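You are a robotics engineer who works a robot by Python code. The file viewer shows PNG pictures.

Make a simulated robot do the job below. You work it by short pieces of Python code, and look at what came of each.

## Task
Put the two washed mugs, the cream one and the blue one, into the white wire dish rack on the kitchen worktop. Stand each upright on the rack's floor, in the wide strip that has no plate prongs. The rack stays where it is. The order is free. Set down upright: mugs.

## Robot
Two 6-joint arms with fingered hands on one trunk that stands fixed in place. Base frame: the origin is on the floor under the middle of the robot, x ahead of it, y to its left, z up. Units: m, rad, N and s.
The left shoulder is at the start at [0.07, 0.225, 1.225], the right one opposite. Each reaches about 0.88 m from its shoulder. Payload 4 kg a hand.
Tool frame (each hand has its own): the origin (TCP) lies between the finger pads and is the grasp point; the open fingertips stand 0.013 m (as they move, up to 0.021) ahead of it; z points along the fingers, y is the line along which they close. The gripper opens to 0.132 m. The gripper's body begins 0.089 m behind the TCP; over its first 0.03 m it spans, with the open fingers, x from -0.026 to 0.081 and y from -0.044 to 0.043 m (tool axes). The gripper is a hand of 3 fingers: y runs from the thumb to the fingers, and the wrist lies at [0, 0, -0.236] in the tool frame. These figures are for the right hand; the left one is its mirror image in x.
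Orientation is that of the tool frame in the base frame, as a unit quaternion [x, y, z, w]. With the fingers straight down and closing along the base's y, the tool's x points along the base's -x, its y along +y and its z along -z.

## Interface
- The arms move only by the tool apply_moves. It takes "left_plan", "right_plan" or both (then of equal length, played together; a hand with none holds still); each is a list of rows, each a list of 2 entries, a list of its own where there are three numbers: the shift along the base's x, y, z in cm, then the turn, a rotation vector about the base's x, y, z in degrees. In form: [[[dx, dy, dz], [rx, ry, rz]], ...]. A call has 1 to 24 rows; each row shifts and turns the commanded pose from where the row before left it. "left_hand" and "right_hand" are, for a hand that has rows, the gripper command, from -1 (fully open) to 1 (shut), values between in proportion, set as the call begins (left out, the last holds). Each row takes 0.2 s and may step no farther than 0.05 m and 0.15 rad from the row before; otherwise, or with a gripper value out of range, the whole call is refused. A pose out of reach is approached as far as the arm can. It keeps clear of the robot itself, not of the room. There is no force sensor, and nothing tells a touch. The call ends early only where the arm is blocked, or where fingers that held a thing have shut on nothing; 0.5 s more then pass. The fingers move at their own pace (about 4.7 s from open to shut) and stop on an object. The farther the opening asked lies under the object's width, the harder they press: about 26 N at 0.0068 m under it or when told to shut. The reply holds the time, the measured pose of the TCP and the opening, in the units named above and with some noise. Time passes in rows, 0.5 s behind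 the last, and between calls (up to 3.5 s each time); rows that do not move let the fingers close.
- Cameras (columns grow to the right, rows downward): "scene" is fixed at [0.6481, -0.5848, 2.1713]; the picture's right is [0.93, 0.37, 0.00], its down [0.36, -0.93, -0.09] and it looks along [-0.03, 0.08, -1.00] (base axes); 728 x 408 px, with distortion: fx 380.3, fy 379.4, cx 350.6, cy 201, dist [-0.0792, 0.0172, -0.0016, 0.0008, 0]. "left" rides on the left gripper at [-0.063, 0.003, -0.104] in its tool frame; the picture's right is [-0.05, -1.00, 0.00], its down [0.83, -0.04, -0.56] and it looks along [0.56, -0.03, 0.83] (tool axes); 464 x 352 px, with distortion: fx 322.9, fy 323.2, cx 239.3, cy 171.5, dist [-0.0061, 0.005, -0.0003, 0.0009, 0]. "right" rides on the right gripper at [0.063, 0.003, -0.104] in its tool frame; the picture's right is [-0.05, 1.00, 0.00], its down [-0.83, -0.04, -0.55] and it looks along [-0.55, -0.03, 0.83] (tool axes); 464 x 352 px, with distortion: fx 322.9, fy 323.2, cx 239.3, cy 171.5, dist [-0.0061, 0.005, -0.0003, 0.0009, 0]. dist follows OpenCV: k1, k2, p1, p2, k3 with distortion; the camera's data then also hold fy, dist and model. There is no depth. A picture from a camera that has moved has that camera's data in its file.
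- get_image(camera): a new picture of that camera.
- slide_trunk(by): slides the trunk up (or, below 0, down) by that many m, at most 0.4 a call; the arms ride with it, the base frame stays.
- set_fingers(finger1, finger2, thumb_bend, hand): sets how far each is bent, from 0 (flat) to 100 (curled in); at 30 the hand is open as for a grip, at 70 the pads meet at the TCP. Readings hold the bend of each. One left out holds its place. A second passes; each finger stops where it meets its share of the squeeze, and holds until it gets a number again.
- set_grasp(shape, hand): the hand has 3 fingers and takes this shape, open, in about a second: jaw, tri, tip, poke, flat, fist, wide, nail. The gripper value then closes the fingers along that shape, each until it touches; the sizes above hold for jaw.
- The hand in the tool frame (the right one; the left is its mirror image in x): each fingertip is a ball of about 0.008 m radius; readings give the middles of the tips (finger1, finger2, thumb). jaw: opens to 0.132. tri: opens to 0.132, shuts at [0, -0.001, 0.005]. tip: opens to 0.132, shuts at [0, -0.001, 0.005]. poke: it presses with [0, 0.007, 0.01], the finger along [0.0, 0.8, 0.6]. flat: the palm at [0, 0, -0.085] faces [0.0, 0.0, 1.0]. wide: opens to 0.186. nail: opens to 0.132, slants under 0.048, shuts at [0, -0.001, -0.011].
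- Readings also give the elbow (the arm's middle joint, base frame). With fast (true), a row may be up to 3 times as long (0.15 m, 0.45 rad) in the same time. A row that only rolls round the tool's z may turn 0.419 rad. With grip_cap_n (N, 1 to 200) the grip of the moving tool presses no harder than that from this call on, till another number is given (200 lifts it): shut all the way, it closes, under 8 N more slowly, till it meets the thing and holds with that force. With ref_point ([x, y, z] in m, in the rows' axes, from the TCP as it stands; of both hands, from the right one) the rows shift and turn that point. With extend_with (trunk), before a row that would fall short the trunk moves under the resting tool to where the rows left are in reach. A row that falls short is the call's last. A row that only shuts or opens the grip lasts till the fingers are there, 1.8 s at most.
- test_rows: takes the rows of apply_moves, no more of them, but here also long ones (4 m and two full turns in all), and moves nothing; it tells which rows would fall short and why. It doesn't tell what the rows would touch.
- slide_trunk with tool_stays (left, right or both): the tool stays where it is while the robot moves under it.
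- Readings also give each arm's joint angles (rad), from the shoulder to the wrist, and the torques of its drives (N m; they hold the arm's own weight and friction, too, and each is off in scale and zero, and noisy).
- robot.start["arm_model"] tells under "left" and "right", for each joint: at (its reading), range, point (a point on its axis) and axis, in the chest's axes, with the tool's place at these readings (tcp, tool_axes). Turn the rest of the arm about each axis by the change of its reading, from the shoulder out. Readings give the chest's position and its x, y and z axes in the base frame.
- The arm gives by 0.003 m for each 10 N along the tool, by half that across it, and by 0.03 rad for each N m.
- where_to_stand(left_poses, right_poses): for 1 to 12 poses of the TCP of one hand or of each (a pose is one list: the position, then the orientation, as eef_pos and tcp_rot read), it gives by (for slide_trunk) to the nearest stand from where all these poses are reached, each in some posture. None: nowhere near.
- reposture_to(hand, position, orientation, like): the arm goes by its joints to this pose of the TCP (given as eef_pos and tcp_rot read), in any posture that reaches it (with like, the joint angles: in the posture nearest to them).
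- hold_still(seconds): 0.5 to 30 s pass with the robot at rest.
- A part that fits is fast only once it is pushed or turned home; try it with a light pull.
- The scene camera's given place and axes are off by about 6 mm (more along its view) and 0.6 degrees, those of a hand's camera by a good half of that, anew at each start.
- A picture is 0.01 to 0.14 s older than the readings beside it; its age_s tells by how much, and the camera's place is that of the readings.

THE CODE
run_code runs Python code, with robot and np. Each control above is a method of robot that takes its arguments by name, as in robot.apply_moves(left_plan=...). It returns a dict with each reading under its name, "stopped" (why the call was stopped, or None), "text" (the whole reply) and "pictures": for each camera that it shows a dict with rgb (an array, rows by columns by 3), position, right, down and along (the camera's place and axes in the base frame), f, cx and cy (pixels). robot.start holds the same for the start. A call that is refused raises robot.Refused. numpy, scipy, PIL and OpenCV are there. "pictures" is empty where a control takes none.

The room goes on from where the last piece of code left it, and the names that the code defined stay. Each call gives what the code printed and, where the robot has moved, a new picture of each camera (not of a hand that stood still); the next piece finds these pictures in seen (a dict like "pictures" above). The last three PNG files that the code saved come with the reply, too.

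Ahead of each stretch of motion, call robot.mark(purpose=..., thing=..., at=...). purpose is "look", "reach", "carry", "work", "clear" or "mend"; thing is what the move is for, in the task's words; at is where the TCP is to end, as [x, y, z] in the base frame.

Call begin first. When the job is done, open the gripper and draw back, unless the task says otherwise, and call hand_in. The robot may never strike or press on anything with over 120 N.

Request:
begin()

```text
The code runs in /workdir/runs/start0.
time_s: 0.0
left_eef_pos: [0.6605, 0.2243, 1.1118]
left_tcp_rot: [0.0, 1.0, -0.001, 0.0]
left_finger_gap: 0.1318
left_shape: jaw
left_bend: [30.0, 30.0, 30.0]
left_fingertips: [[-0.0122, 0.0741, 0.0051], [0.0123, 0.0738, 0.0047], [0.0005, -0.075, 0.0039]]
left_joint angles: [2.265, 0.0, 0.0, 0.963, 0.0, -1.295, 1.569]
left_joint torques: [17.15, 0.87, 0.38, -5.64, 0.04, -0.13, 0.0]
left_elbow: [0.3398, 0.2274, 1.4091]
right_eef_pos: [0.6605, -0.2249, 1.1135]
right_tcp_rot: [0.0, 1.0, 0.0, 0.0]
right_finger_gap: 0.1317
right_shape: jaw
right_bend: [30.0, 30.0, 30.0]
right_fingertips: [[0.0118, 0.0738, 0.0045], [-0.0118, 0.0742, 0.0043], [0.0, -0.0752, 0.0042]]
right_joint angles: [2.267, 0.0, 0.0, 0.963, 0.0, -1.297, -1.571]
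right_joint torques: [11.83, -1.06, -0.84, -5.22, -0.13, 0.02, -0.32]
right_elbow: [0.3393, -0.2251, 1.4098]
trunk travel left (down, up): [-0.758, 0.082]
chest position: [0.008, 0.0015, 1.2254]
chest axes: [[1.0, 0.0, -0.007], [0.0, 1.0, -0.0004], [0.007, 0.0004, 1.0]]
at 0 s; pictures: scene, right, left
```

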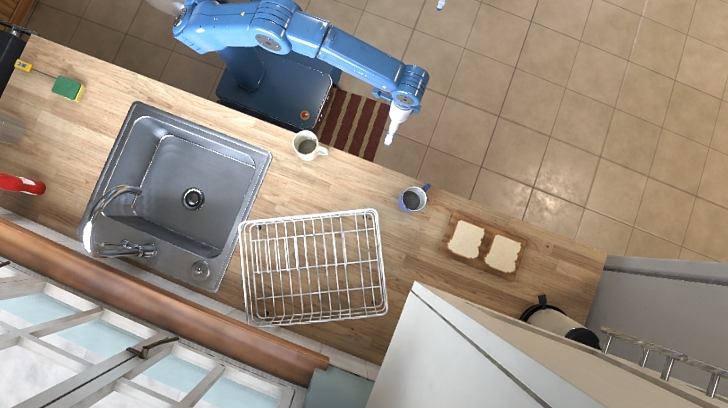

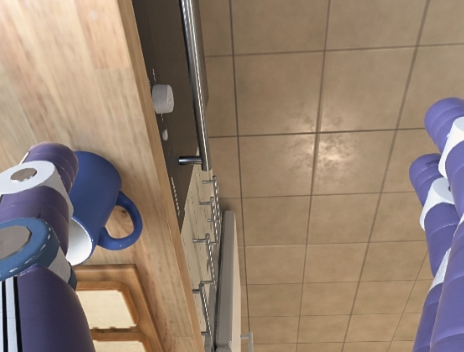

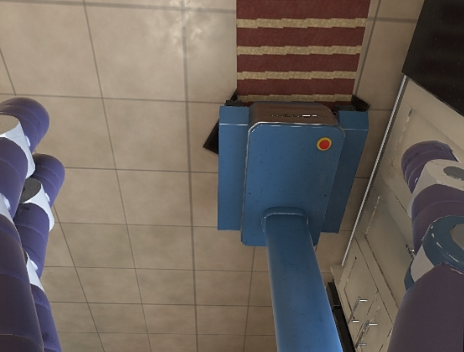

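```python
from PIL import Image
import cv2, json
S=robot.start
print(S.keys())
for k,p in S['pictures'].items():
    print(k,{a:b for a,b in p.items() if a!='rgb'})
print(json.dumps(S['arm_model'],default=lambda o:np.asarray(o).tolist()))
def crop(p,box,s,name):
    im=Image.fromarray(p['rgb'] if isinstance(p,dict) else p).crop(box)
    im=im.resize((im.width*s,im.height*s),Image.BICUBIC); im.save(name)
sc0=S['pictures']['scene']
crop(sc0,(220,110,460,340),5,'a.png')
crop(sc0,(280,115,340,175),14,'b.png')
crop(sc0,(385,170,445,230),14,'c.png')
```

```text
dict_keys(['stopped', 'text', 'time_s', 'left_eef_pos', 'left_tcp_rot', 'left_finger_gap', 'left_shape', 'left_bend', 'left_fingertips', 'left_joint angles', 'left_joint torques', 'left_elbow', 'right_eef_pos', 'right_tcp_rot', 'right_finger_gap', 'right_shape', 'right_bend', 'right_fingertips', 'right_joint angles', 'right_joint torques', 'right_elbow', 'trunk travel left (down, up)', 'chest position', 'chest axes', 'pictures', 'arm_model'])
scene {'position': array([ 0.6481, -0.5848,  2.1713]), 'right': array([0.9305, 0.3663, 0.    ]), 'down': array([ 0.3649, -0.9268, -0.0887]), 'along': array([-0.0325,  0.0825, -0.9961]), 'f': 380.3, 'cx': 350.6, 'cy': 201.0, 'fy': 379.4, 'dist': array([-0.0792,  0.0172, -0.0016,  0.0008,  0.    ]), 'model': 'radial', 'age_s': 0.08}
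right {'position': array([ 0.5976, -0.2206,  1.2163]), 'right': array([ 5.080e-02,  9.987e-01, -4.000e-04]), 'down': array([ 0.8309, -0.042 ,  0.5549]), 'along': array([ 0.5541, -0.0285, -0.8319]), 'f': 322.9, 'cx': 239.3, 'cy': 171.5, 'fy': 323.2, 'dist': array([-0.0061,  0.005 , -0.0003,  0.0009,  0.    ]), 'model': 'radial', 'age_s': 0.047}
left {'position': array([0.7225, 0.2279, 1.2161]), 'right': array([ 5.000e-02, -9.988e-01, -7.000e-04]), 'down': array([-0.83  , -0.042 ,  0.5563]), 'along': array([-0.5556, -0.0272, -0.8311]), 'f': 322.9, 'cx': 239.3, 'cy': 171.5, 'fy': 323.2, 'dist': array([-0.0061,  0.005 , -0.0003,  0.0009,  0.    ]), 'model': 'radial', 'age_s': 0.023}
{"left": {"at": [2.26614, 0.00017, 0.0, 0.96412, 0.00052, -1.29591, 1.56992], "range": [[-1.15192, 2.96706], [-0.40143, 2.56563], [0.0, 0.0], [0.03491, 2.51327], [-2.86234, 2.86234], [-2.00713, 2.00713], [-3.00197, 3.00197]], "point": [[0.0615, 0.1545, 0.0007], [0.0615, 0.2245, 0.0007], [0.1353, 0.2245, 0.0632], [0.3271, 0.2245, 0.1861], [0.4329, 0.2245, 0.1888], [0.6415, 0.2246, 0.133], [0.6422, 0.2245, 0.078]], "axis": [[0.0, -1.0, -0.0004], [-0.646, -0.0003, 0.7634], [0.0, 0.0, 0.0], [-0.0001, 1.0, 0.0003], [-0.9659, -0.0002, 0.2588], [0.0002, -1.0, 0.0003], [-0.0131, 0.0003, 0.9999]], "slides": [false, false, false, false, false, false, false], "tcp": [0.6446, 0.2245, -0.1033], "tool_axes": [[-0.9999, 0.0007, -0.0131], [0.0007, 1.0, -0.0003], [0.0131, -0.0003, -0.9999]]}, "right": {"at": [2.26666, -0.00017, 0.0, 0.96307, -0.00017, -1.29748, -1.57027], "range": [[-1.15192, 2.96706], [-0.40143, 2.56563], [0.0, 0.0], [0.03491, 2.51327], [-2.86234, 2.86234], [-2.00713, 2.00713], [-3.00197, 3.00197]], "point": [[0.0615, -0.1555, 0.0005], [0.0615, -0.2255, 0.0005], [0.1353, -0.2255, 0.0631], [0.327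, -0.2254, 0.1861], [0.4328, -0.2254, 0.189], [0.6414, -0.2254, 0.1334], [0.6422, -0.2254, 0.0784]], "axis": [[0.0, -1.0, -0.0004], [0.6464, 0.0003, -0.763], [0.0, 0.0, 0.0], [-0.0002, 1.0, 0.0002], [0.9663, 0.0002, -0.2573], [0.0002, -1.0, -0.0001], [0.0131, 0.0001, -0.9999]], "slides": [false, false, false, false, false, false, false], "tcp": [0.6445, -0.2254, -0.1029], "tool_axes": [[-0.9999, 0.0004, -0.0131], [0.0004, 1.0, 0.0001], [0.0131, 0.0001, -0.9999]]}}
at 0 s; pictures: a.png, b.png, c.png
```

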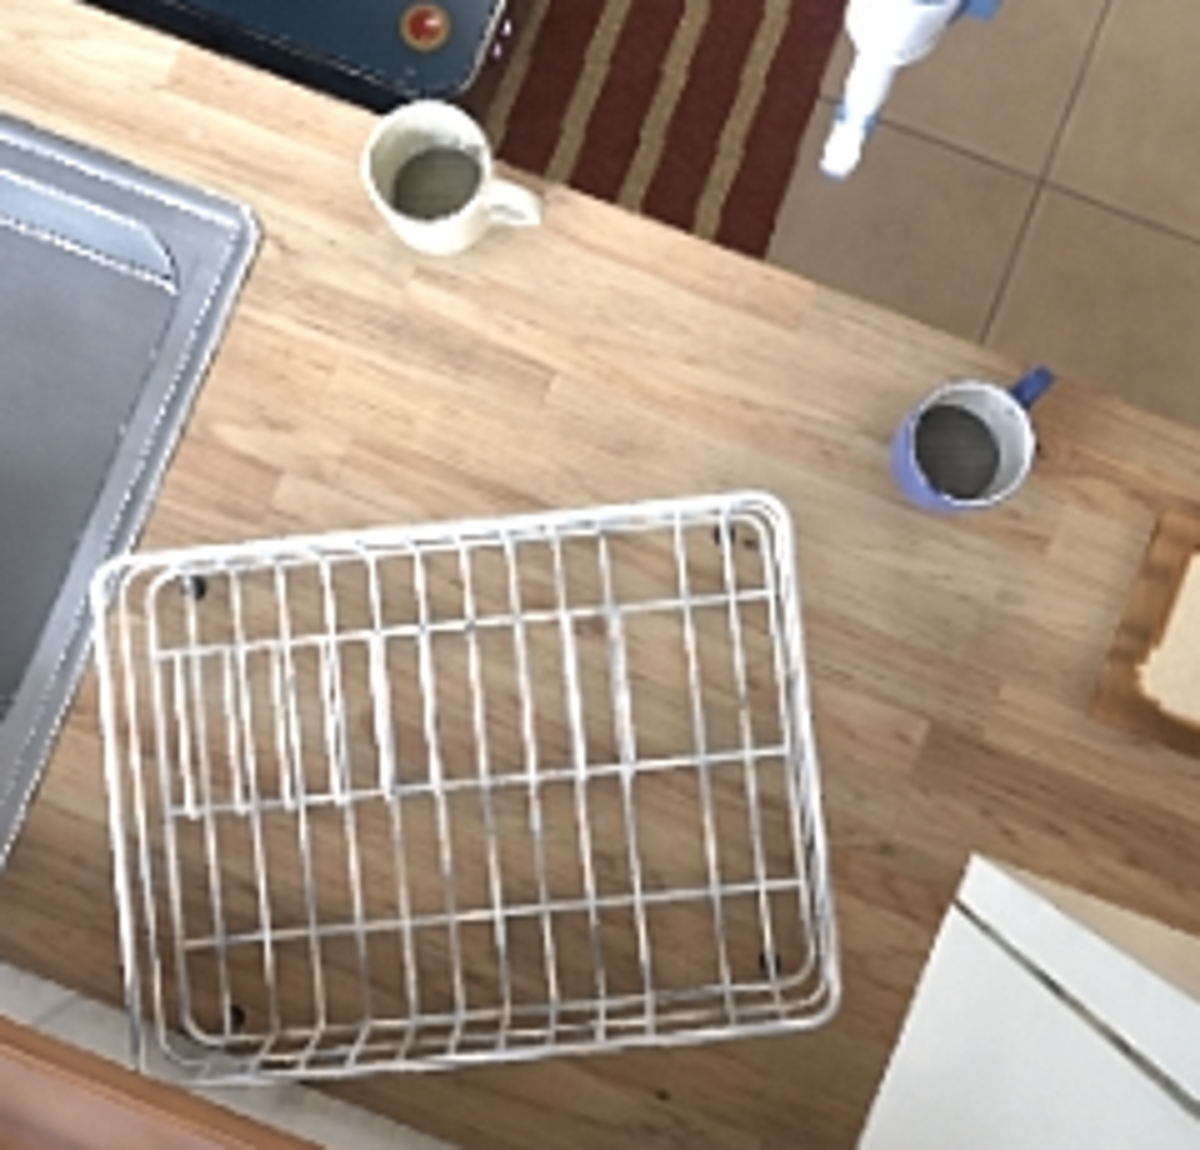

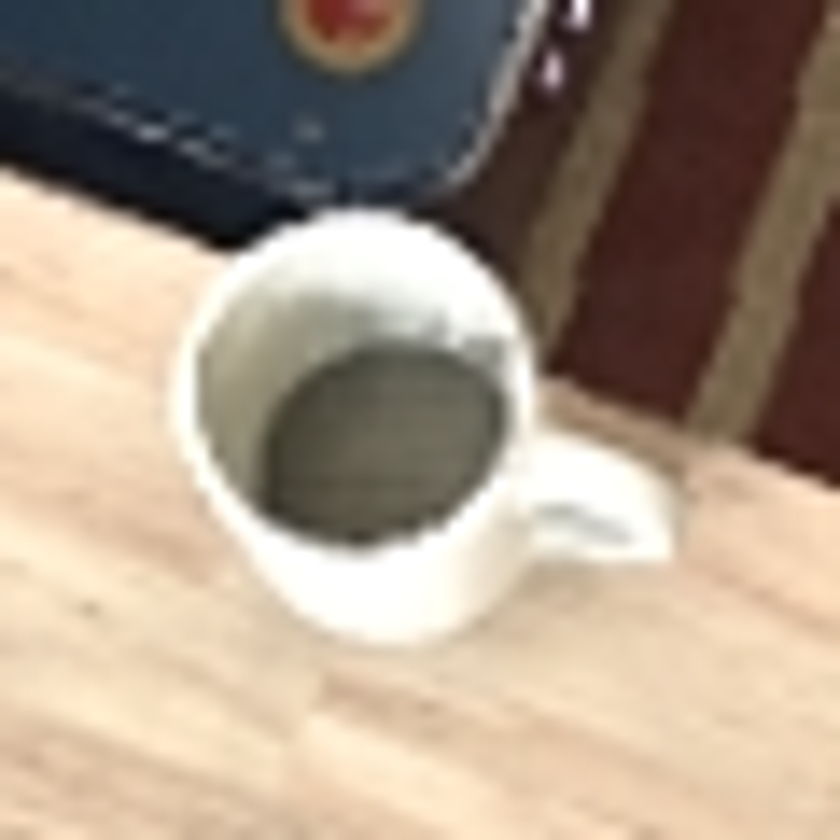

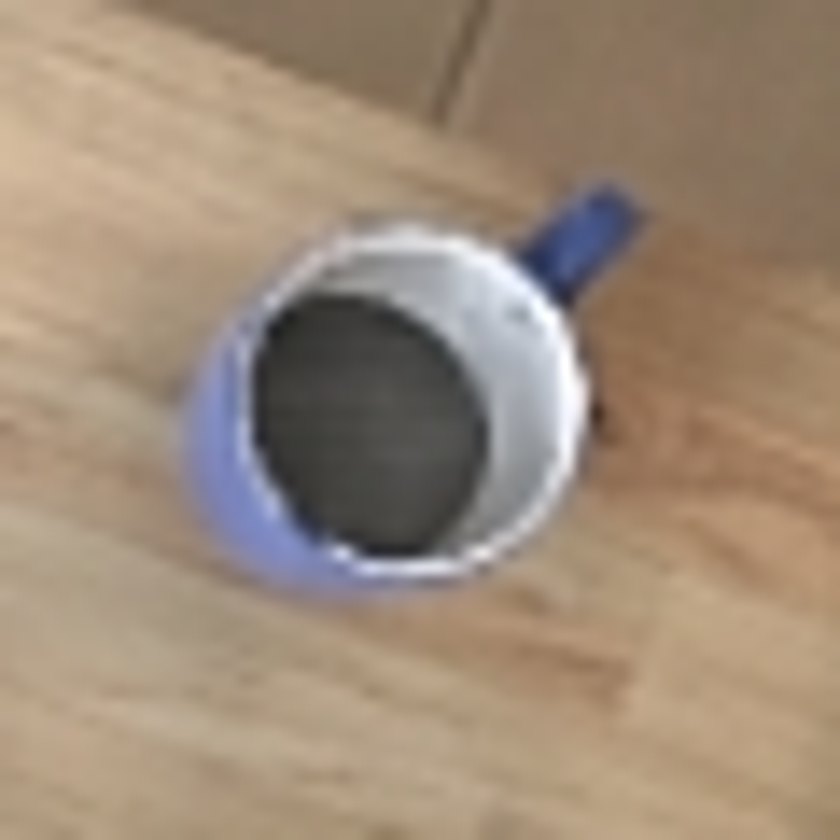

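```python
def getp(cam,n=1):
    ims=[]
    for i in range(n):
        r=robot.get_image(camera=cam); p=r['pictures'][cam]; ims.append(p['rgb'].astype(float))
    p=dict(p); p['rgb']=np.clip(np.mean(ims,0)+.5,0,255).astype(np.uint8); return p
def Kof(p): return np.array([[p['f'],0,p['cx']],[0,p['fy'],p['cy']],[0,0,1]])
def Rof(p): return np.array([p['right'],p['down'],p['along']]).T
def ray(p,u,v):
    x=cv2.undistortPoints(np.array([[[u,v]]],float),Kof(p),np.array(p['dist']))[0,0]
    d=Rof(p)@np.array([x[0],x[1],1]); return d/np.linalg.norm(d)
def onz(p,u,v,z):
    d=ray(p,u,v); o=np.array(p['position']); return o+d*(z-o[2])/d[2]
def proj(p,P):
    P=np.atleast_2d(np.array(P,float)); c=(P-p['position'])@Rof(p)
    return cv2.projectPoints(c,np.zeros(3),np.zeros(3),Kof(p),np.array(p['dist']))[0][:,0]
def tri(obs):
    A=np.zeros((3,3));b=np.zeros(3)
    for p,u,v in obs:
        d=ray(p,u,v);M=np.eye(3)-np.outer(d,d);A+=M;b+=M@p['position']
    X=np.linalg.solve(A,b)
    return X,[np.round(proj(p,X)[0]-[u,v],1) for p,u,v in obs]
np.set_printoptions(precision=4,suppress=True)
sc=getp('scene',5); r0=getp('right',5)
crop(r0,(0,100,240,352),5,'a.png')
crop(sc,(380,160,560,300),6,'b.png')
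crop(sc,(228,195,400,340),7,'c.png')
```

```text
at 0 s; pictures: a.png, b.png, c.png
```

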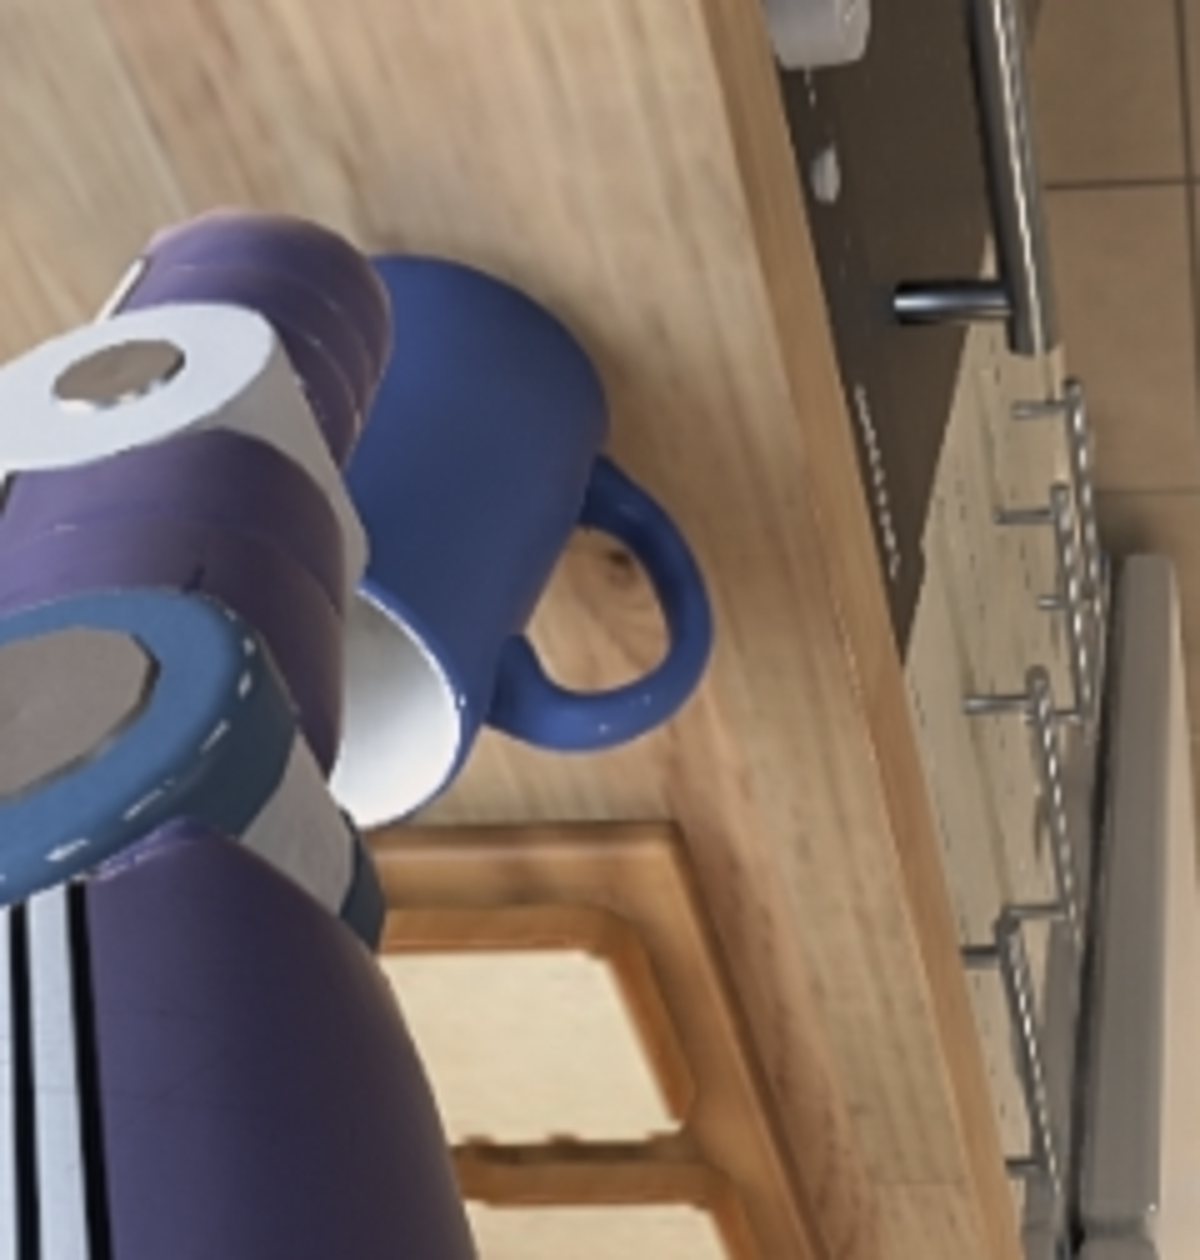

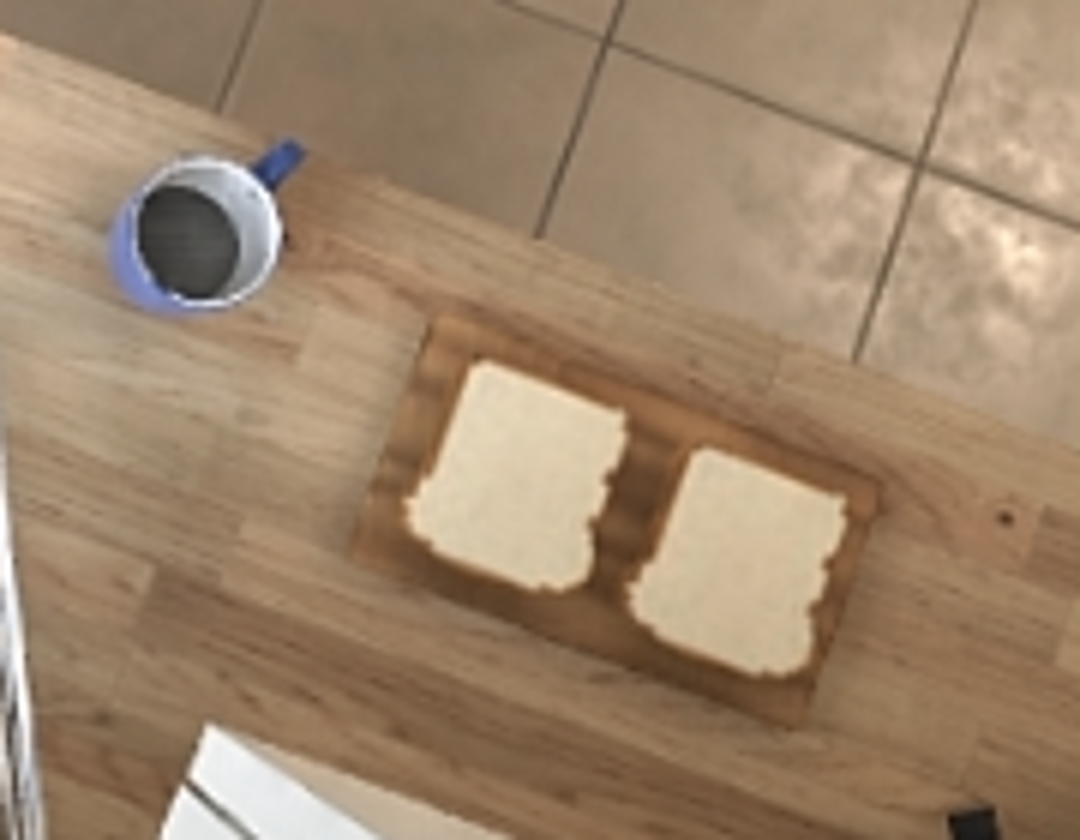

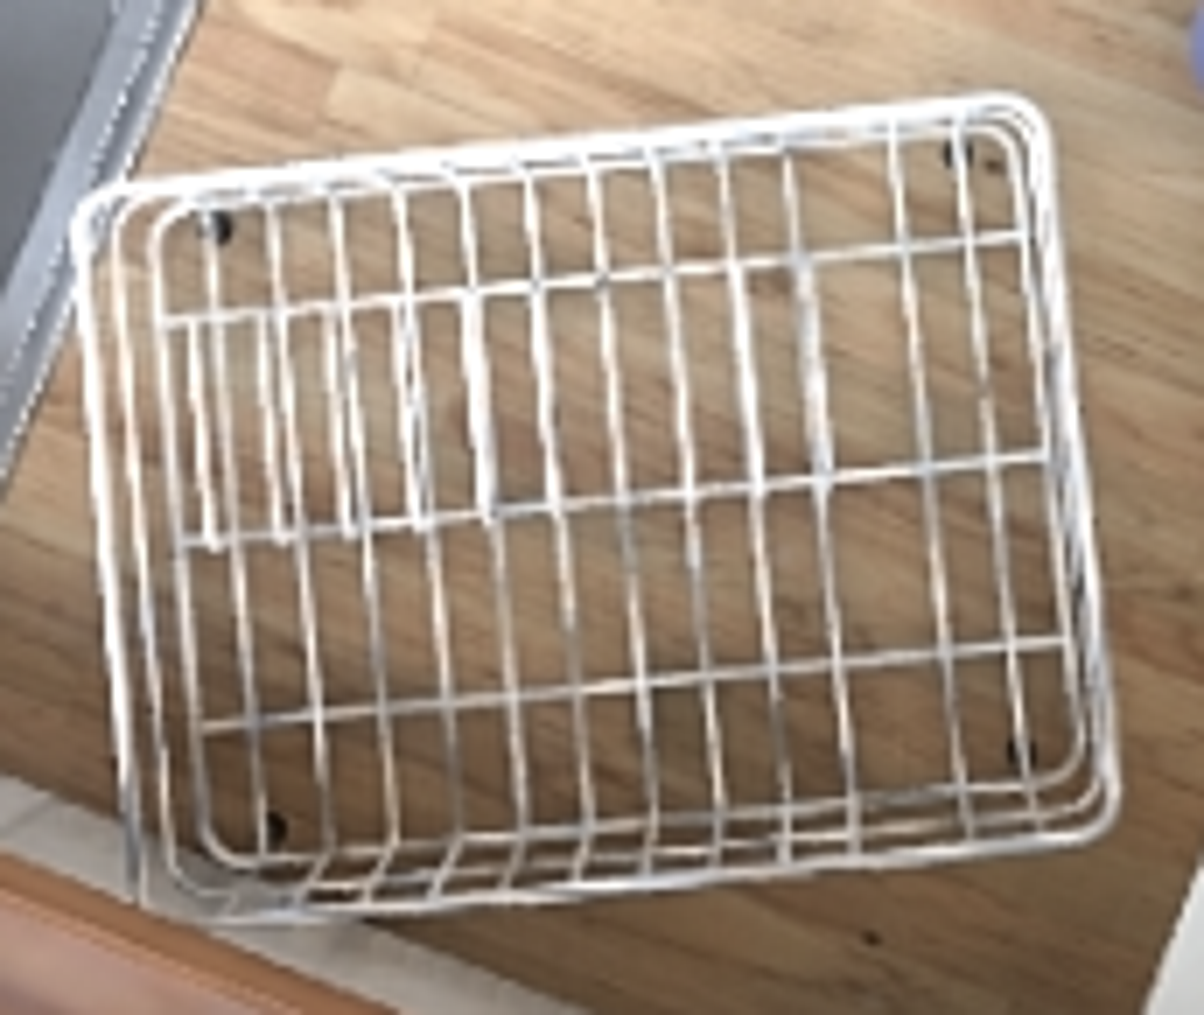

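```python
def px(box,s,x,y): return (box[0]+x/s-.5, box[1]+y/s-.5)
A=lambda x,y:(r0,*px((0,100),5,x,y)); B=lambda x,y:(sc,*px((380,160),6,x,y)); C=lambda x,y:(sc,*px((228,195),7,x,y))
for n,a,b in [('knot',A(620,565),B(288,240)),('board',A(672,838),B(437,312)),('bread',A(598,953),B(480,362)),('bread2',A(682,1128),B(625,410)),('seam',A(975,1188),B(782,342)),('handle',A(690,700),B(295,146))]:
    print(n,tri([a,b]))
for z in (0.85,0.87,0.9):
    print(z,'edge r',onz(*A(700,0),z),onz(*A(975,1188),z),'edge s',onz(*B(0,35),z),onz(*B(1080,445),z))
for z in (0.87,0.89):
    print(z,[onz(*C(*q),z) for q in [(218,228),(958,155),(1020,750),(272,828)]])
```

```text
knot (array([ 0.8469, -0.3788,  0.9153]), [array([-3.3, -2.6]), array([ 1.4, -0.6])])
board (array([ 0.9368, -0.386 ,  0.923 ]), [array([-3.7, -2.5]), array([ 1.6, -0.9])])
bread (array([ 0.9634, -0.4068,  0.9401]), [array([-2.8, -1.9]), array([ 1.2, -0.7])])
bread2 (array([ 1.0461, -0.4025,  0.9412]), [array([-2.5, -1.5]), array([ 1.1, -0.8])])
seam (array([ 1.1244, -0.3289,  0.9172]), [array([-3.3, -1.7]), array([ 1.4, -1.3])])
handle (array([ 0.8233, -0.3398,  0.984 ]), [array([-5.9, -4.2]), array([ 2. , -1.1])])
0.85 edge r [ 0.733  -0.3465  0.85  ] [ 1.2497 -0.3473  0.85  ] edge s [ 0.6534 -0.3206  0.85  ] [ 1.3363 -0.3134  0.85  ]
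0.87 edge r [ 0.7256 -0.3396  0.87  ] [ 1.2141 -0.3404  0.87  ] edge s [ 0.6533 -0.3246  0.87  ] [ 1.3259 -0.3175  0.87  ]
0.9 edge r [ 0.7145 -0.3293  0.9   ] [ 1.1607 -0.33    0.9   ] edge s [ 0.6532 -0.3306  0.9   ] [ 1.3102 -0.3237  0.9   ]
0.87 [array([ 0.3448, -0.6766,  0.87  ]), array([ 0.6692, -0.5099,  0.87  ]), array([ 0.802 , -0.7675,  0.87  ]), array([ 0.4797, -0.9364,  0.87  ])]
0.89 [array([ 0.3495, -0.6752,  0.89  ]), array([ 0.6689, -0.5111,  0.89  ]), array([ 0.7997, -0.7647,  0.89  ]), array([ 0.4823, -0.931 ,  0.89  ])]
at 0 s; pictures: none, as the robot has not moved
```

```python
from scipy.spatial.transform import Rotation as Rot
from scipy.optimize import least_squares
AM=S['arm_model']['right']
q_at=np.array(AM['at']);PT=np.array(AM['point']);AX=np.array(AM['axis']);RG=np.array(AM['range'])
chest_p=np.array(S['chest position']);chest_R=np.array(S['chest axes']).T
def fk(q,dz=0,pts=False):
    R=np.eye(3);t=np.zeros(3);P=[]
    for i in range(7):
        P.append(R@PT[i]+t)
        if i==2: continue
        Ri=Rot.from_rotvec(AX[i]/np.linalg.norm(AX[i])*(q[i]-q_at[i])).as_matrix()
        t=t+R@(PT[i]-Ri@PT[i]);R=R@Ri
    p=R@np.array(AM['tcp'])+t;Rt=R@np.array(AM['tool_axes']).T
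    o=chest_p+[0,0,dz]
    if pts: return np.array(P)@chest_R.T+o
    return chest_R@p+o,chest_R@Rt
q0=np.array(S['right_joint angles'])
print(fk(q0),S['right_eef_pos'],fk(q0,pts=True))
idx=[0,1,3,4,5,6]
def ik(p,R,qi,dz=0):
    def f(x):
        q=np.zeros(7);q[idx]=x;pp,RR=fk(q,dz)
        return np.r_[pp-p,0.2*Rot.from_matrix(RR@R.T).as_rotvec()]
    s=least_squares(f,np.clip(qi[idx],RG[idx,0]+1e-3,RG[idx,1]-1e-3),bounds=(RG[idx,0],RG[idx,1]))
    q=np.zeros(7);q[idx]=s.x;return q,np.linalg.norm(s.fun)
# mugs
for n,box,c,rr,h in [('cream',(280,115),(355,385),180,(670,520)),('blue',(385,170),(412,402),178,(625,198))]:
    for z in (1.0,1.01):
        P=onz(sc,*px(box,14,*c),z);Q=onz(sc,*px(box,14,c[0]+rr,c[1]),z);H=onz(sc,*px(box,14,*h),z-0.035)
        print(n,P,np.linalg.norm(P-Q),H,np.degrees(np.arctan2(*(H-P)[1::-1])),np.linalg.norm((H-P)[:2]))
crop(sc,(230,210,310,280),14,'a.png')
crop(sc,(320,200,400,330),9,'b.png')
crop(sc,(0,0,728,408),2,'c.png')
```

```text
(array([ 0.652 , -0.224 ,  1.1183]), array([[-1.    , -0.0002,  0.007 ],
       [-0.0002,  1.    , -0.    ],
       [-0.007 , -0.    , -1.    ]])) [0.6605, -0.2249, 1.1135] [[ 0.0695 -0.154   1.2255]
 [ 0.0695 -0.224   1.2256]
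 [ 0.1437 -0.224   1.2877]
 [ 0.3362 -0.2239  1.4094]
 [ 0.4421 -0.2239  1.4116]
 [ 0.6503 -0.2239  1.3546]
 [ 0.6508 -0.2239  1.2996]]
cream [ 0.4077 -0.3669  1.    ] 0.04049528498988106 [ 0.4803 -0.3633  0.965 ] 2.7961083813044 0.07269283896014563
cream [ 0.4097 -0.3687  1.01  ] 0.0401495555867403 [ 0.4817 -0.3651  0.975 ] 2.8413100737190566 0.07203339648881717
blue [ 0.7894 -0.4079  1.    ] 0.039616722060020995 [ 0.8226 -0.3406  0.965 ] 63.70020149842502 0.07502842737190384
blue [ 0.7882 -0.4094  1.01  ] 0.03927849340758337 [ 0.8212 -0.3426  0.975 ] 63.69100625738259 0.0744612555244343
at 0 s; pictures: a.png, b.png, c.png
```

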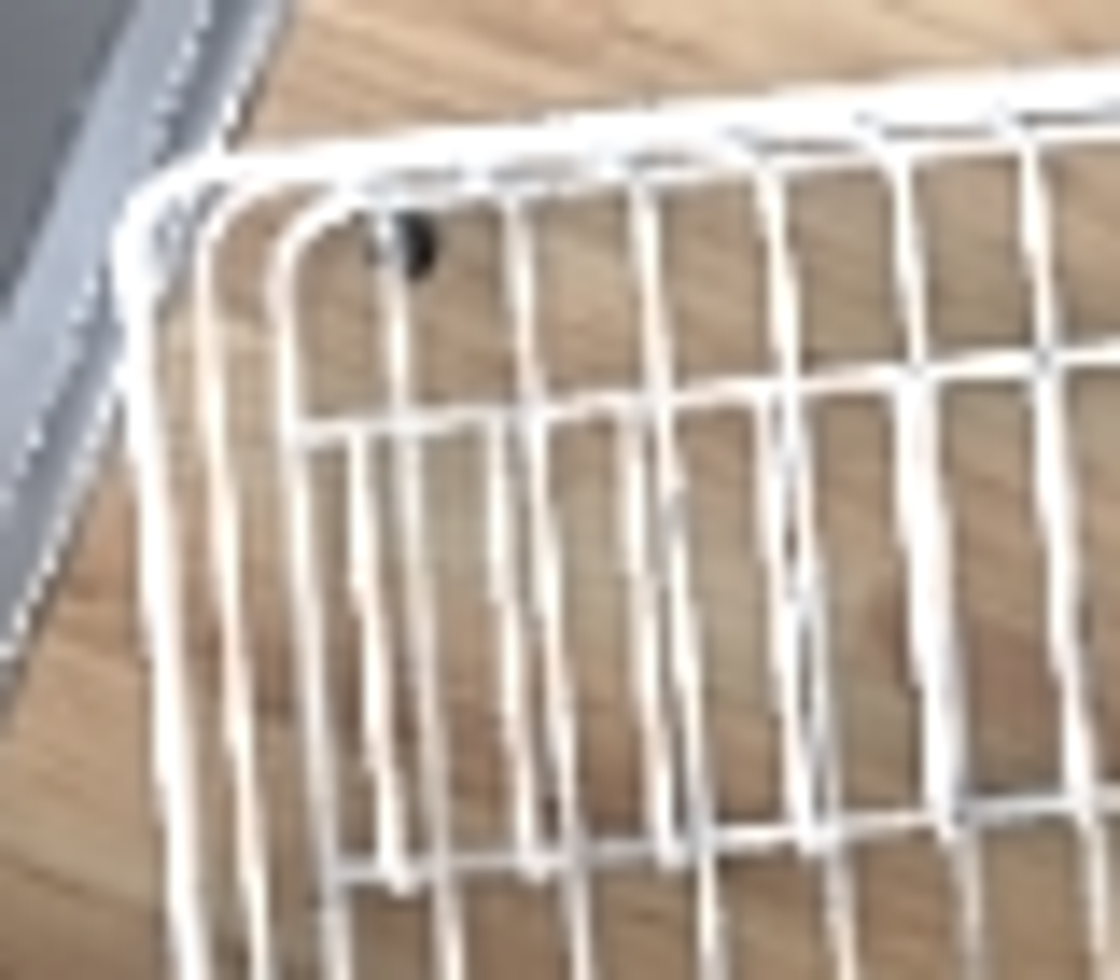

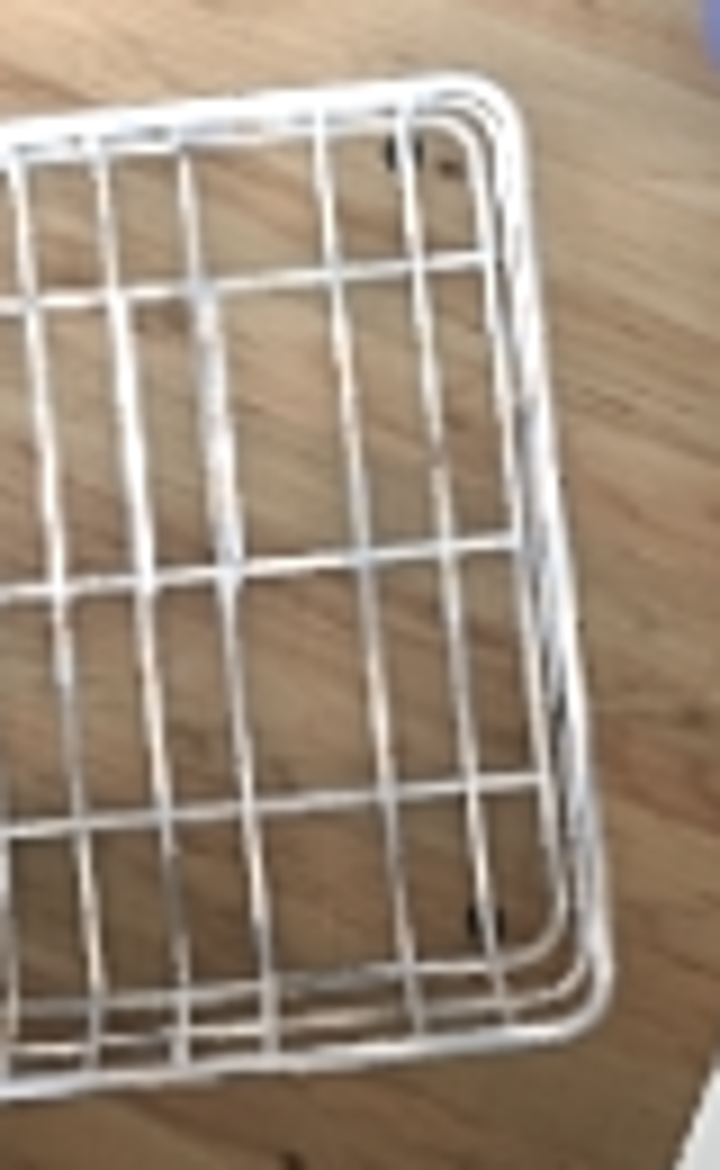

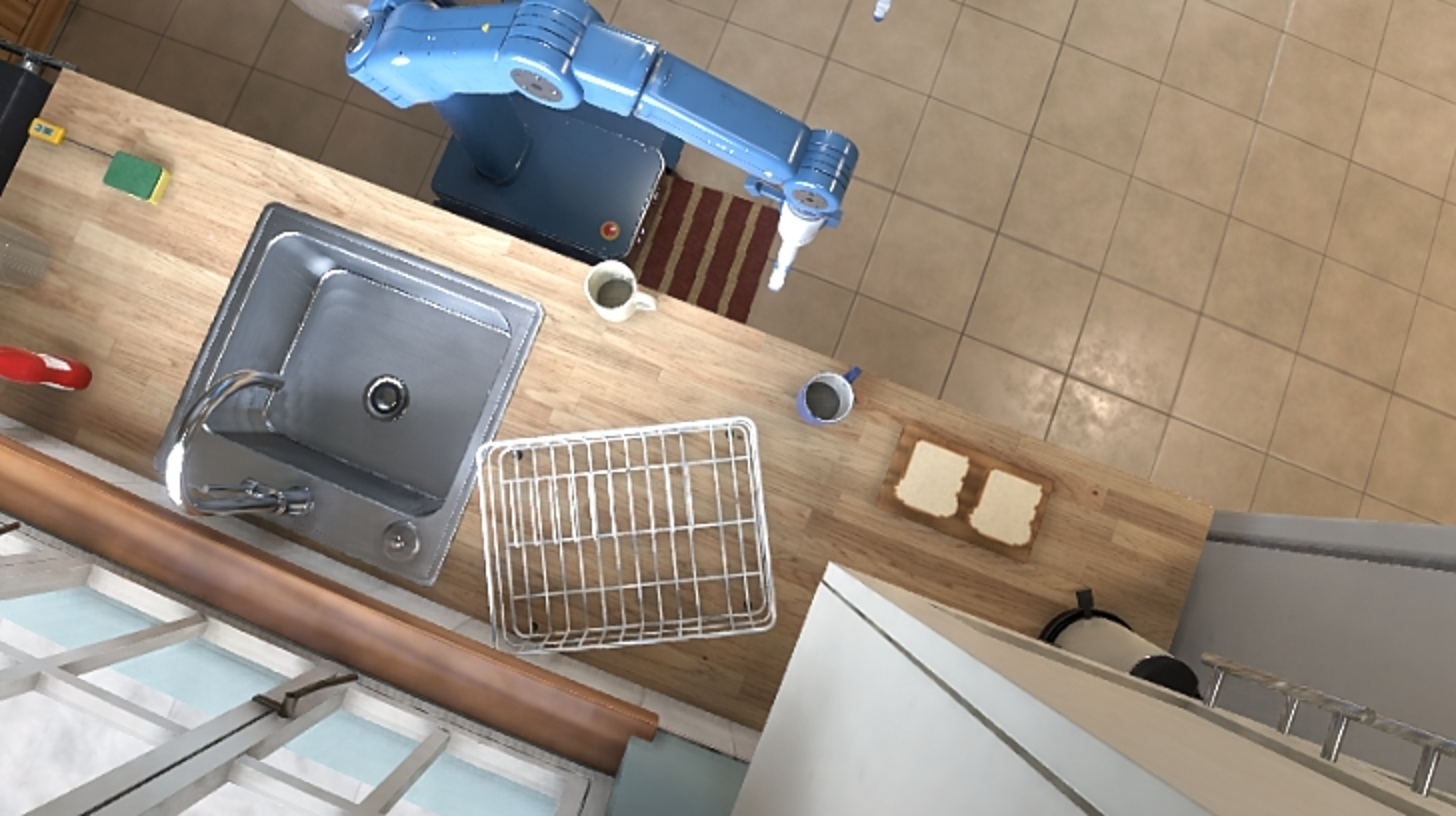

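```python
zf=0.93
a=onz(*C(180,545),zf);b=onz(*C(1045,455),zf)
U=(b-a)/np.linalg.norm(b-a);V=np.array([U[1],-U[0],0]);O=(a+b)/2
print(O,U,V,np.degrees(np.arctan2(U[1],U[0])))
uv=lambda P:np.array([(P-O)@U,(P-O)@V])
for n,qs in dict(w1=[(163,325),(1025,235)],w2=[(180,545),(1045,455)],w3=[(197,730),(1068,640)],far=[(265,857),(1020,783)],near=[(270,200),(955,130)],cross=[(253,723),(319,716),(384,709),(448,703),(513,696),(577,690),(642,683),(707,676),(772,670),(837,664),(945,653),(1008,646)]).items():
    print(n,[uv(onz(*C(*q),zf)) for q in qs])
for z in (1.0,1.02,1.04,1.06):
    print(z,'rim',[uv(onz(*C(*q),z)) for q in [(103,520),(1082,450),(560,140),(640,888)]],'prong',[uv(onz(*C(*q),z)) for q in [(193,320),(213,548)]])
# upper cabinet corner
for z in (1.35,1.4,1.45,1.5): print('cab',onz(sc,415,281,z))
print('wall',onz(sc,380,367,0.915),onz(sc,100,255,0.915))
for z in (1.05,1.1,1.15,1.2): print('sill',onz(sc,329,357,z),onz(sc,0,217,z))
```

```text
[ 0.5775 -0.722   0.93  ] [0.8864 0.4629 0.    ] [ 0.4629 -0.8864  0.    ] 27.57741176329199
w1 [array([-0.2007, -0.1026]), array([ 0.204 , -0.1024])]
w2 [array([-0.2019,  0.    ]), array([0.2019, 0.    ])]
w3 [array([-0.202 ,  0.0858]), array([0.2031, 0.0858])]
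far [array([-0.1761,  0.147 ]), array([0.1739, 0.1486])]
near [array([-0.1453, -0.1557]), array([ 0.1769, -0.1547])]
cross [array([-0.1757,  0.0851]), array([-0.1447,  0.0849]), array([-0.1143,  0.0846]), array([-0.0845,  0.0848]), array([-0.0543,  0.0846]), array([-0.0245,  0.0848]), array([0.0057, 0.0847]), array([0.0358, 0.0846]), array([0.0659, 0.085 ]), array([0.096 , 0.0854]), array([0.146 , 0.0856]), array([0.1753, 0.0856])]
1.0 rim [array([-0.2165, -0.0192]), array([ 0.214 , -0.0054]), array([ 0.0004, -0.165 ]), array([0.0024, 0.163 ])] prong [array([-0.1688, -0.1027]), array([-0.169 , -0.0023])]
1.02 rim [array([-0.2106, -0.0204]), array([ 0.2125, -0.0069]), array([ 0.0026, -0.1637]), array([0.0046, 0.1587])] prong [array([-0.1637, -0.1024]), array([-0.164 , -0.0038])]
1.04 rim [array([-0.2048, -0.0216]), array([ 0.211 , -0.0083]), array([ 0.0047, -0.1624]), array([0.0067, 0.1544])] prong [array([-0.1587, -0.1022]), array([-0.1589, -0.0052])]
1.06 rim [array([-0.1989, -0.0228]), array([ 0.2095, -0.0097]), array([ 0.0068, -0.1611]), array([0.0088, 0.1501])] prong [array([-0.1537, -0.102 ]), array([-0.1539, -0.0067])]
cab [ 0.8127 -0.6268  1.35  ]
cab [ 0.8027 -0.6242  1.4   ]
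cab [ 0.7927 -0.6217  1.45  ]
cab [ 0.7827 -0.6191  1.5   ]
wall [ 0.8944 -0.9505  0.915 ] [-0.1173 -0.9654  0.915 ]
sill [ 0.7199 -0.9384  1.05  ] [-0.3958 -0.9449  1.05  ]
sill [ 0.7167 -0.9226  1.1   ] [-0.3492 -0.9288  1.1   ]
sill [ 0.7135 -0.9069  1.15  ] [-0.3027 -0.9128  1.15  ]
sill [ 0.7103 -0.8911  1.2   ] [-0.2561 -0.8967  1.2   ]
at 0 s; pictures: none, as the robot has not moved
```

```python
def Rt(az,lean):
    a,l=np.radians([az,lean])
    z=np.array([np.cos(a)*np.sin(l),np.sin(a)*np.sin(l),-np.cos(l)]);x=np.array([np.cos(a)*np.cos(l),np.sin(a)*np.cos(l),np.sin(l)])
    return np.array([x,np.cross(z,x),z]).T
rk=lambda u,v,z:np.r_[(O+u*U+v*V)[:2],z]
qi=q0.copy();qi[6]=1.57;qi[5]=-0.6
def show(n,p,az,l,dz=0):
    q,e=ik(np.array(p),Rt(az,l),qi,dz);P=fk(q,dz,True)
    print(n,az,l,dz,np.round(q,2),'err %.4f'%e,'elbow',P[3].round(2),'wd %.3f'%np.linalg.norm(P[5]-P[1]))
for l in (40,45,50):
    for az in (15,25): show('blue',[0.789,-0.408,0.985],az,l)
    for z in (1.0,1.13): show('bplace',rk(0.036,0.07,z),-44,l)
for l in (35,40,45):
    for az in (-47,-30,0,25,40):
        for dz in (0,0.08): show('cream',[0.408,-0.368,0.985],az,l,dz)
    for dz in (0,0.08):
        for az in (-54,-65): show('cplace',rk(-0.114,0.07,1.0),az,l,dz)
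```

```text
blue 15 40 0 [ 1.87  0.4   0.    0.75  0.55 -0.6   0.51] err 0.0000 elbow [ 0.36 -0.35  1.28] wd 0.618
blue 25 40 0 [ 1.73  0.41  0.    0.49  0.62 -0.84  0.38] err 0.0000 elbow [ 0.37 -0.35  1.24] wd 0.635
bplace -44 40 0 [ 1.76  0.78  0.    0.41 -0.18 -0.6   1.64] err 0.0000 elbow [ 0.3  -0.45  1.24] wd 0.639
bplace -44 40 0 [ 1.88  0.75  0.    0.19 -0.23 -0.91  1.61] err 0.0001 elbow [ 0.3  -0.44  1.27] wd 0.643
blue 15 45 0 [ 1.9   0.42  0.    0.86  0.77 -0.51  0.28] err 0.0000 elbow [ 0.36 -0.36  1.29] wd 0.607
blue 25 45 0 [ 1.79  0.44  0.    0.63  0.77 -0.75  0.2 ] err 0.0000 elbow [ 0.36 -0.36  1.26] wd 0.627
bplace -44 45 0 [ 1.9   0.81  0.    0.66 -0.44 -0.38  1.81] err 0.0000 elbow [ 0.29 -0.46  1.27] wd 0.625
bplace -44 45 0 [ 2.17  0.8   0.    0.64 -0.6  -0.62  1.82] err 0.0000 elbow [ 0.27 -0.46  1.33] wd 0.626
blue 15 50 0 [ 1.92  0.45  0.    0.94  1.04 -0.46 -0.01] err 0.0000 elbow [ 0.35 -0.36  1.3 ] wd 0.598
blue 25 50 0 [ 1.81  0.47  0.    0.72  0.94 -0.7   0.01] err 0.0000 elbow [ 0.36 -0.37  1.26] wd 0.620
bplace -44 50 0 [ 1.96  0.83  0.    0.8  -0.83 -0.22  2.15] err 0.0000 elbow [ 0.28 -0.46  1.28] wd 0.612
bplace -44 50 0 [ 2.27  0.84  0.    0.82 -0.89 -0.47  2.04] err 0.0000 elbow [ 0.25 -0.46  1.34] wd 0.611
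cream -47 35 0 [ 2.97  2.06  0.    2.51 -2.67 -1.76  3.  ] err 0.0397 elbow [ 0.07 -0.51  1.07] wd 0.255
cream -47 35 0.08 [ 2.96  2.38  0.    2.44 -2.86 -1.83  2.8 ] err 0.0171 elbow [ 0.06 -0.45  1.07] wd 0.276
cream -30 35 0 [ 2.97  1.73  0.    2.51 -2.39 -1.53  3.  ] err 0.0167 elbow [ 0.09 -0.54  1.17] wd 0.255
cream -30 35 0.08 [ 2.82  2.16  0.    2.48 -2.78 -1.58  2.76] err 0.0000 elbow [ 0.04 -0.49  1.13] wd 0.266
cream 0 35 0 [ 2.97  1.56  0.    2.49 -2.22 -1.29  2.65] err 0.0455 elbow [ 0.1  -0.55  1.23] wd 0.261
cream 0 35 0.08 [ 2.62  1.57  0.    2.42 -2.57 -1.04  2.78] err 0.0324 elbow [ 0.1  -0.55  1.29] wd 0.282
cream 25 35 0 [ 2.97  1.44  0.    2.26 -1.76 -1.01  1.93] err 0.0680 elbow [ 0.11 -0.54  1.26] wd 0.326
cream 25 35 0.08 [ 2.73  1.57  0.    2.22 -2.03 -0.84  1.95] err 0.0550 elbow [ 0.1  -0.55  1.29] wd 0.339
cream 40 35 0 [ 2.97  1.45  0.    2.04 -1.33 -1.    1.24] err 0.0658 elbow [ 0.11 -0.54  1.26] wd 0.385
cream 40 35 0.08 [ 2.76  1.57  0.    2.02 -1.49 -0.81  1.19] err 0.0524 elbow [ 0.1  -0.55  1.29] wd 0.392
cplace -54 35 0 [ 2.14  1.05  0.    0.73 -0.7  -0.6   1.86] err 0.0000 elbow [ 0.22 -0.5   1.29] wd 0.619
cplace -65 35 0 [ 2.07  0.99  0.    0.7  -0.8  -0.65  2.17] err 0.0000 elbow [ 0.24 -0.49  1.28] wd 0.622
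cplace -54 35 0.08 [ 1.79  0.99  0.    0.61 -0.28 -0.48  1.68] err 0.0000 elbow [ 0.25 -0.49  1.31] wd 0.628
cplace -65 35 0.08 [ 1.74  0.94  0.    0.57 -0.46 -0.54  2.06] err 0.0000 elbow [ 0.26 -0.48  1.31] wd 0.631
cream -47 40 0 [ 2.97  2.07  0.    2.51 -2.72 -1.76  3.  ] err 0.0388 elbow [ 0.07 -0.51  1.07] wd 0.255
cream -47 40 0.08 [ 2.88  2.28  0.    2.47 -2.86 -1.73  2.89] err 0.0275 elbow [ 0.05 -0.47  1.09] wd 0.267
cream -30 40 0 [ 2.97  1.76  0.    2.51 -2.45 -1.54  3.  ] err 0.0241 elbow [ 0.09 -0.54  1.16] wd 0.255
cream -30 40 0.08 [ 2.74  2.1   0.    2.5  -2.86 -1.49  2.84] err 0.0049 elbow [ 0.03 -0.5   1.14] wd 0.259
cream 0 40 0 [ 2.92  1.57  0.    2.51 -2.35 -1.27  2.71] err 0.0524 elbow [ 0.1  -0.55  1.22] wd 0.255
cream 0 40 0.08 [ 2.53  1.57  0.    2.45 -2.81 -1.03  2.93] err 0.0364 elbow [ 0.09 -0.55  1.29] wd 0.273
cream 25 40 0 [ 2.97  1.48  0.    2.3  -1.87 -1.    2.  ] err 0.0798 elbow [ 0.1  -0.55  1.25] wd 0.317
cream 25 40 0.08 [ 2.67  1.57  0.    2.24 -2.19 -0.75  2.06] err 0.0654 elbow [ 0.1  -0.55  1.29] wd 0.333
cream 40 40 0 [ 2.97  1.5   0.    1.99 -1.27 -0.99  1.14] err 0.0768 elbow [ 0.1  -0.55  1.24] wd 0.398
cream 40 40 0.08 [ 2.71  1.57  0.    1.95 -1.32 -0.71  0.99] err 0.0615 elbow [ 0.1  -0.55  1.29] wd 0.408
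cplace -54 40 0 [ 2.26  1.11  0.    0.89 -1.06 -0.49  2.11] err 0.0000 elbow [ 0.2  -0.51  1.29] wd 0.604
cplace -65 40 0 [ 2.18  1.03  0.    0.86 -1.15 -0.56  2.44] err 0.0000 elbow [ 0.22 -0.5   1.3 ] wd 0.607
cplace -54 40 0.08 [ 1.9   1.04  0.    0.78 -0.6  -0.31  1.92] err 0.0000 elbow [ 0.23 -0.5   1.33] wd 0.615
cplace -65 40 0.08 [ 1.85  0.97  0.    0.74 -0.85 -0.39  2.37] err 0.0000 elbow [ 0.25 -0.49  1.33] wd 0.618
cream -47 45 0 [ 2.97  2.18  0.    2.51 -2.86 -1.78  2.92] err 0.0419 elbow [ 0.07 -0.49  1.04] wd 0.255
cream -47 45 0.08 [ 2.81  2.16  0.    2.5  -2.86 -1.65  3.  ] err 0.0384 elbow [ 0.04 -0.49  1.13] wd 0.259
cream -30 45 0 [ 2.97  1.89  0.    2.51 -2.59 -1.59  2.93] err 0.0340 elbow [ 0.08 -0.53  1.12] wd 0.255
cream -30 45 0.08 [ 2.67  1.93  0.    2.51 -2.86 -1.41  3.  ] err 0.0173 elbow [ 0.04 -0.53  1.19] wd 0.255
cream 0 45 0 [ 2.86  1.57  0.    2.51 -2.47 -1.23  2.77] err 0.0599 elbow [ 0.1  -0.55  1.22] wd 0.255
cream 0 45 0.08 [ 2.53  1.65  0.    2.46 -2.86 -1.05  2.89] err 0.0405 elbow [ 0.08 -0.55  1.27] wd 0.272
cream 25 45 0 [ 2.97  1.53  0.    2.34 -1.99 -1.02  2.08] err 0.0912 elbow [ 0.1  -0.55  1.23] wd 0.306
cream 25 45 0.08 [ 2.57  1.57  0.    2.27 -2.5  -0.66  2.32] err 0.0743 elbow [ 0.09 -0.55  1.29] wd 0.323
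cream 40 45 0 [ 2.97  1.55  0.    1.93 -1.18 -0.98  0.99] err 0.0869 elbow [ 0.1  -0.55  1.23] wd 0.414
cream 40 45 0.08 [ 2.63  1.57  0.    1.86 -0.99 -0.62  0.61] err 0.0682 elbow [ 0.1  -0.55  1.29] wd 0.431
cplace -54 45 0 [ 2.35  1.17  0.    1.01 -1.46 -0.42  2.42] err 0.0000 elbow [ 0.18 -0.52  1.29] wd 0.590
cplace -65 45 0 [ 2.25  1.07  0.    0.98 -1.51 -0.51  2.74] err 0.0000 elbow [ 0.21 -0.51  1.3 ] wd 0.593
cplace -54 45 0.08 [ 1.96  1.07  0.    0.89 -1.17 -0.19  2.42] err 0.0000 elbow [ 0.22 -0.51  1.34] wd 0.603
cplace -65 45 0.08 [ 1.9   0.99  0.    0.86 -1.35 -0.32  2.82] err 0.0000 elbow [ 0.25 -0.49  1.34] wd 0.607
at 0 s; pictures: none, as the robot has not moved
```

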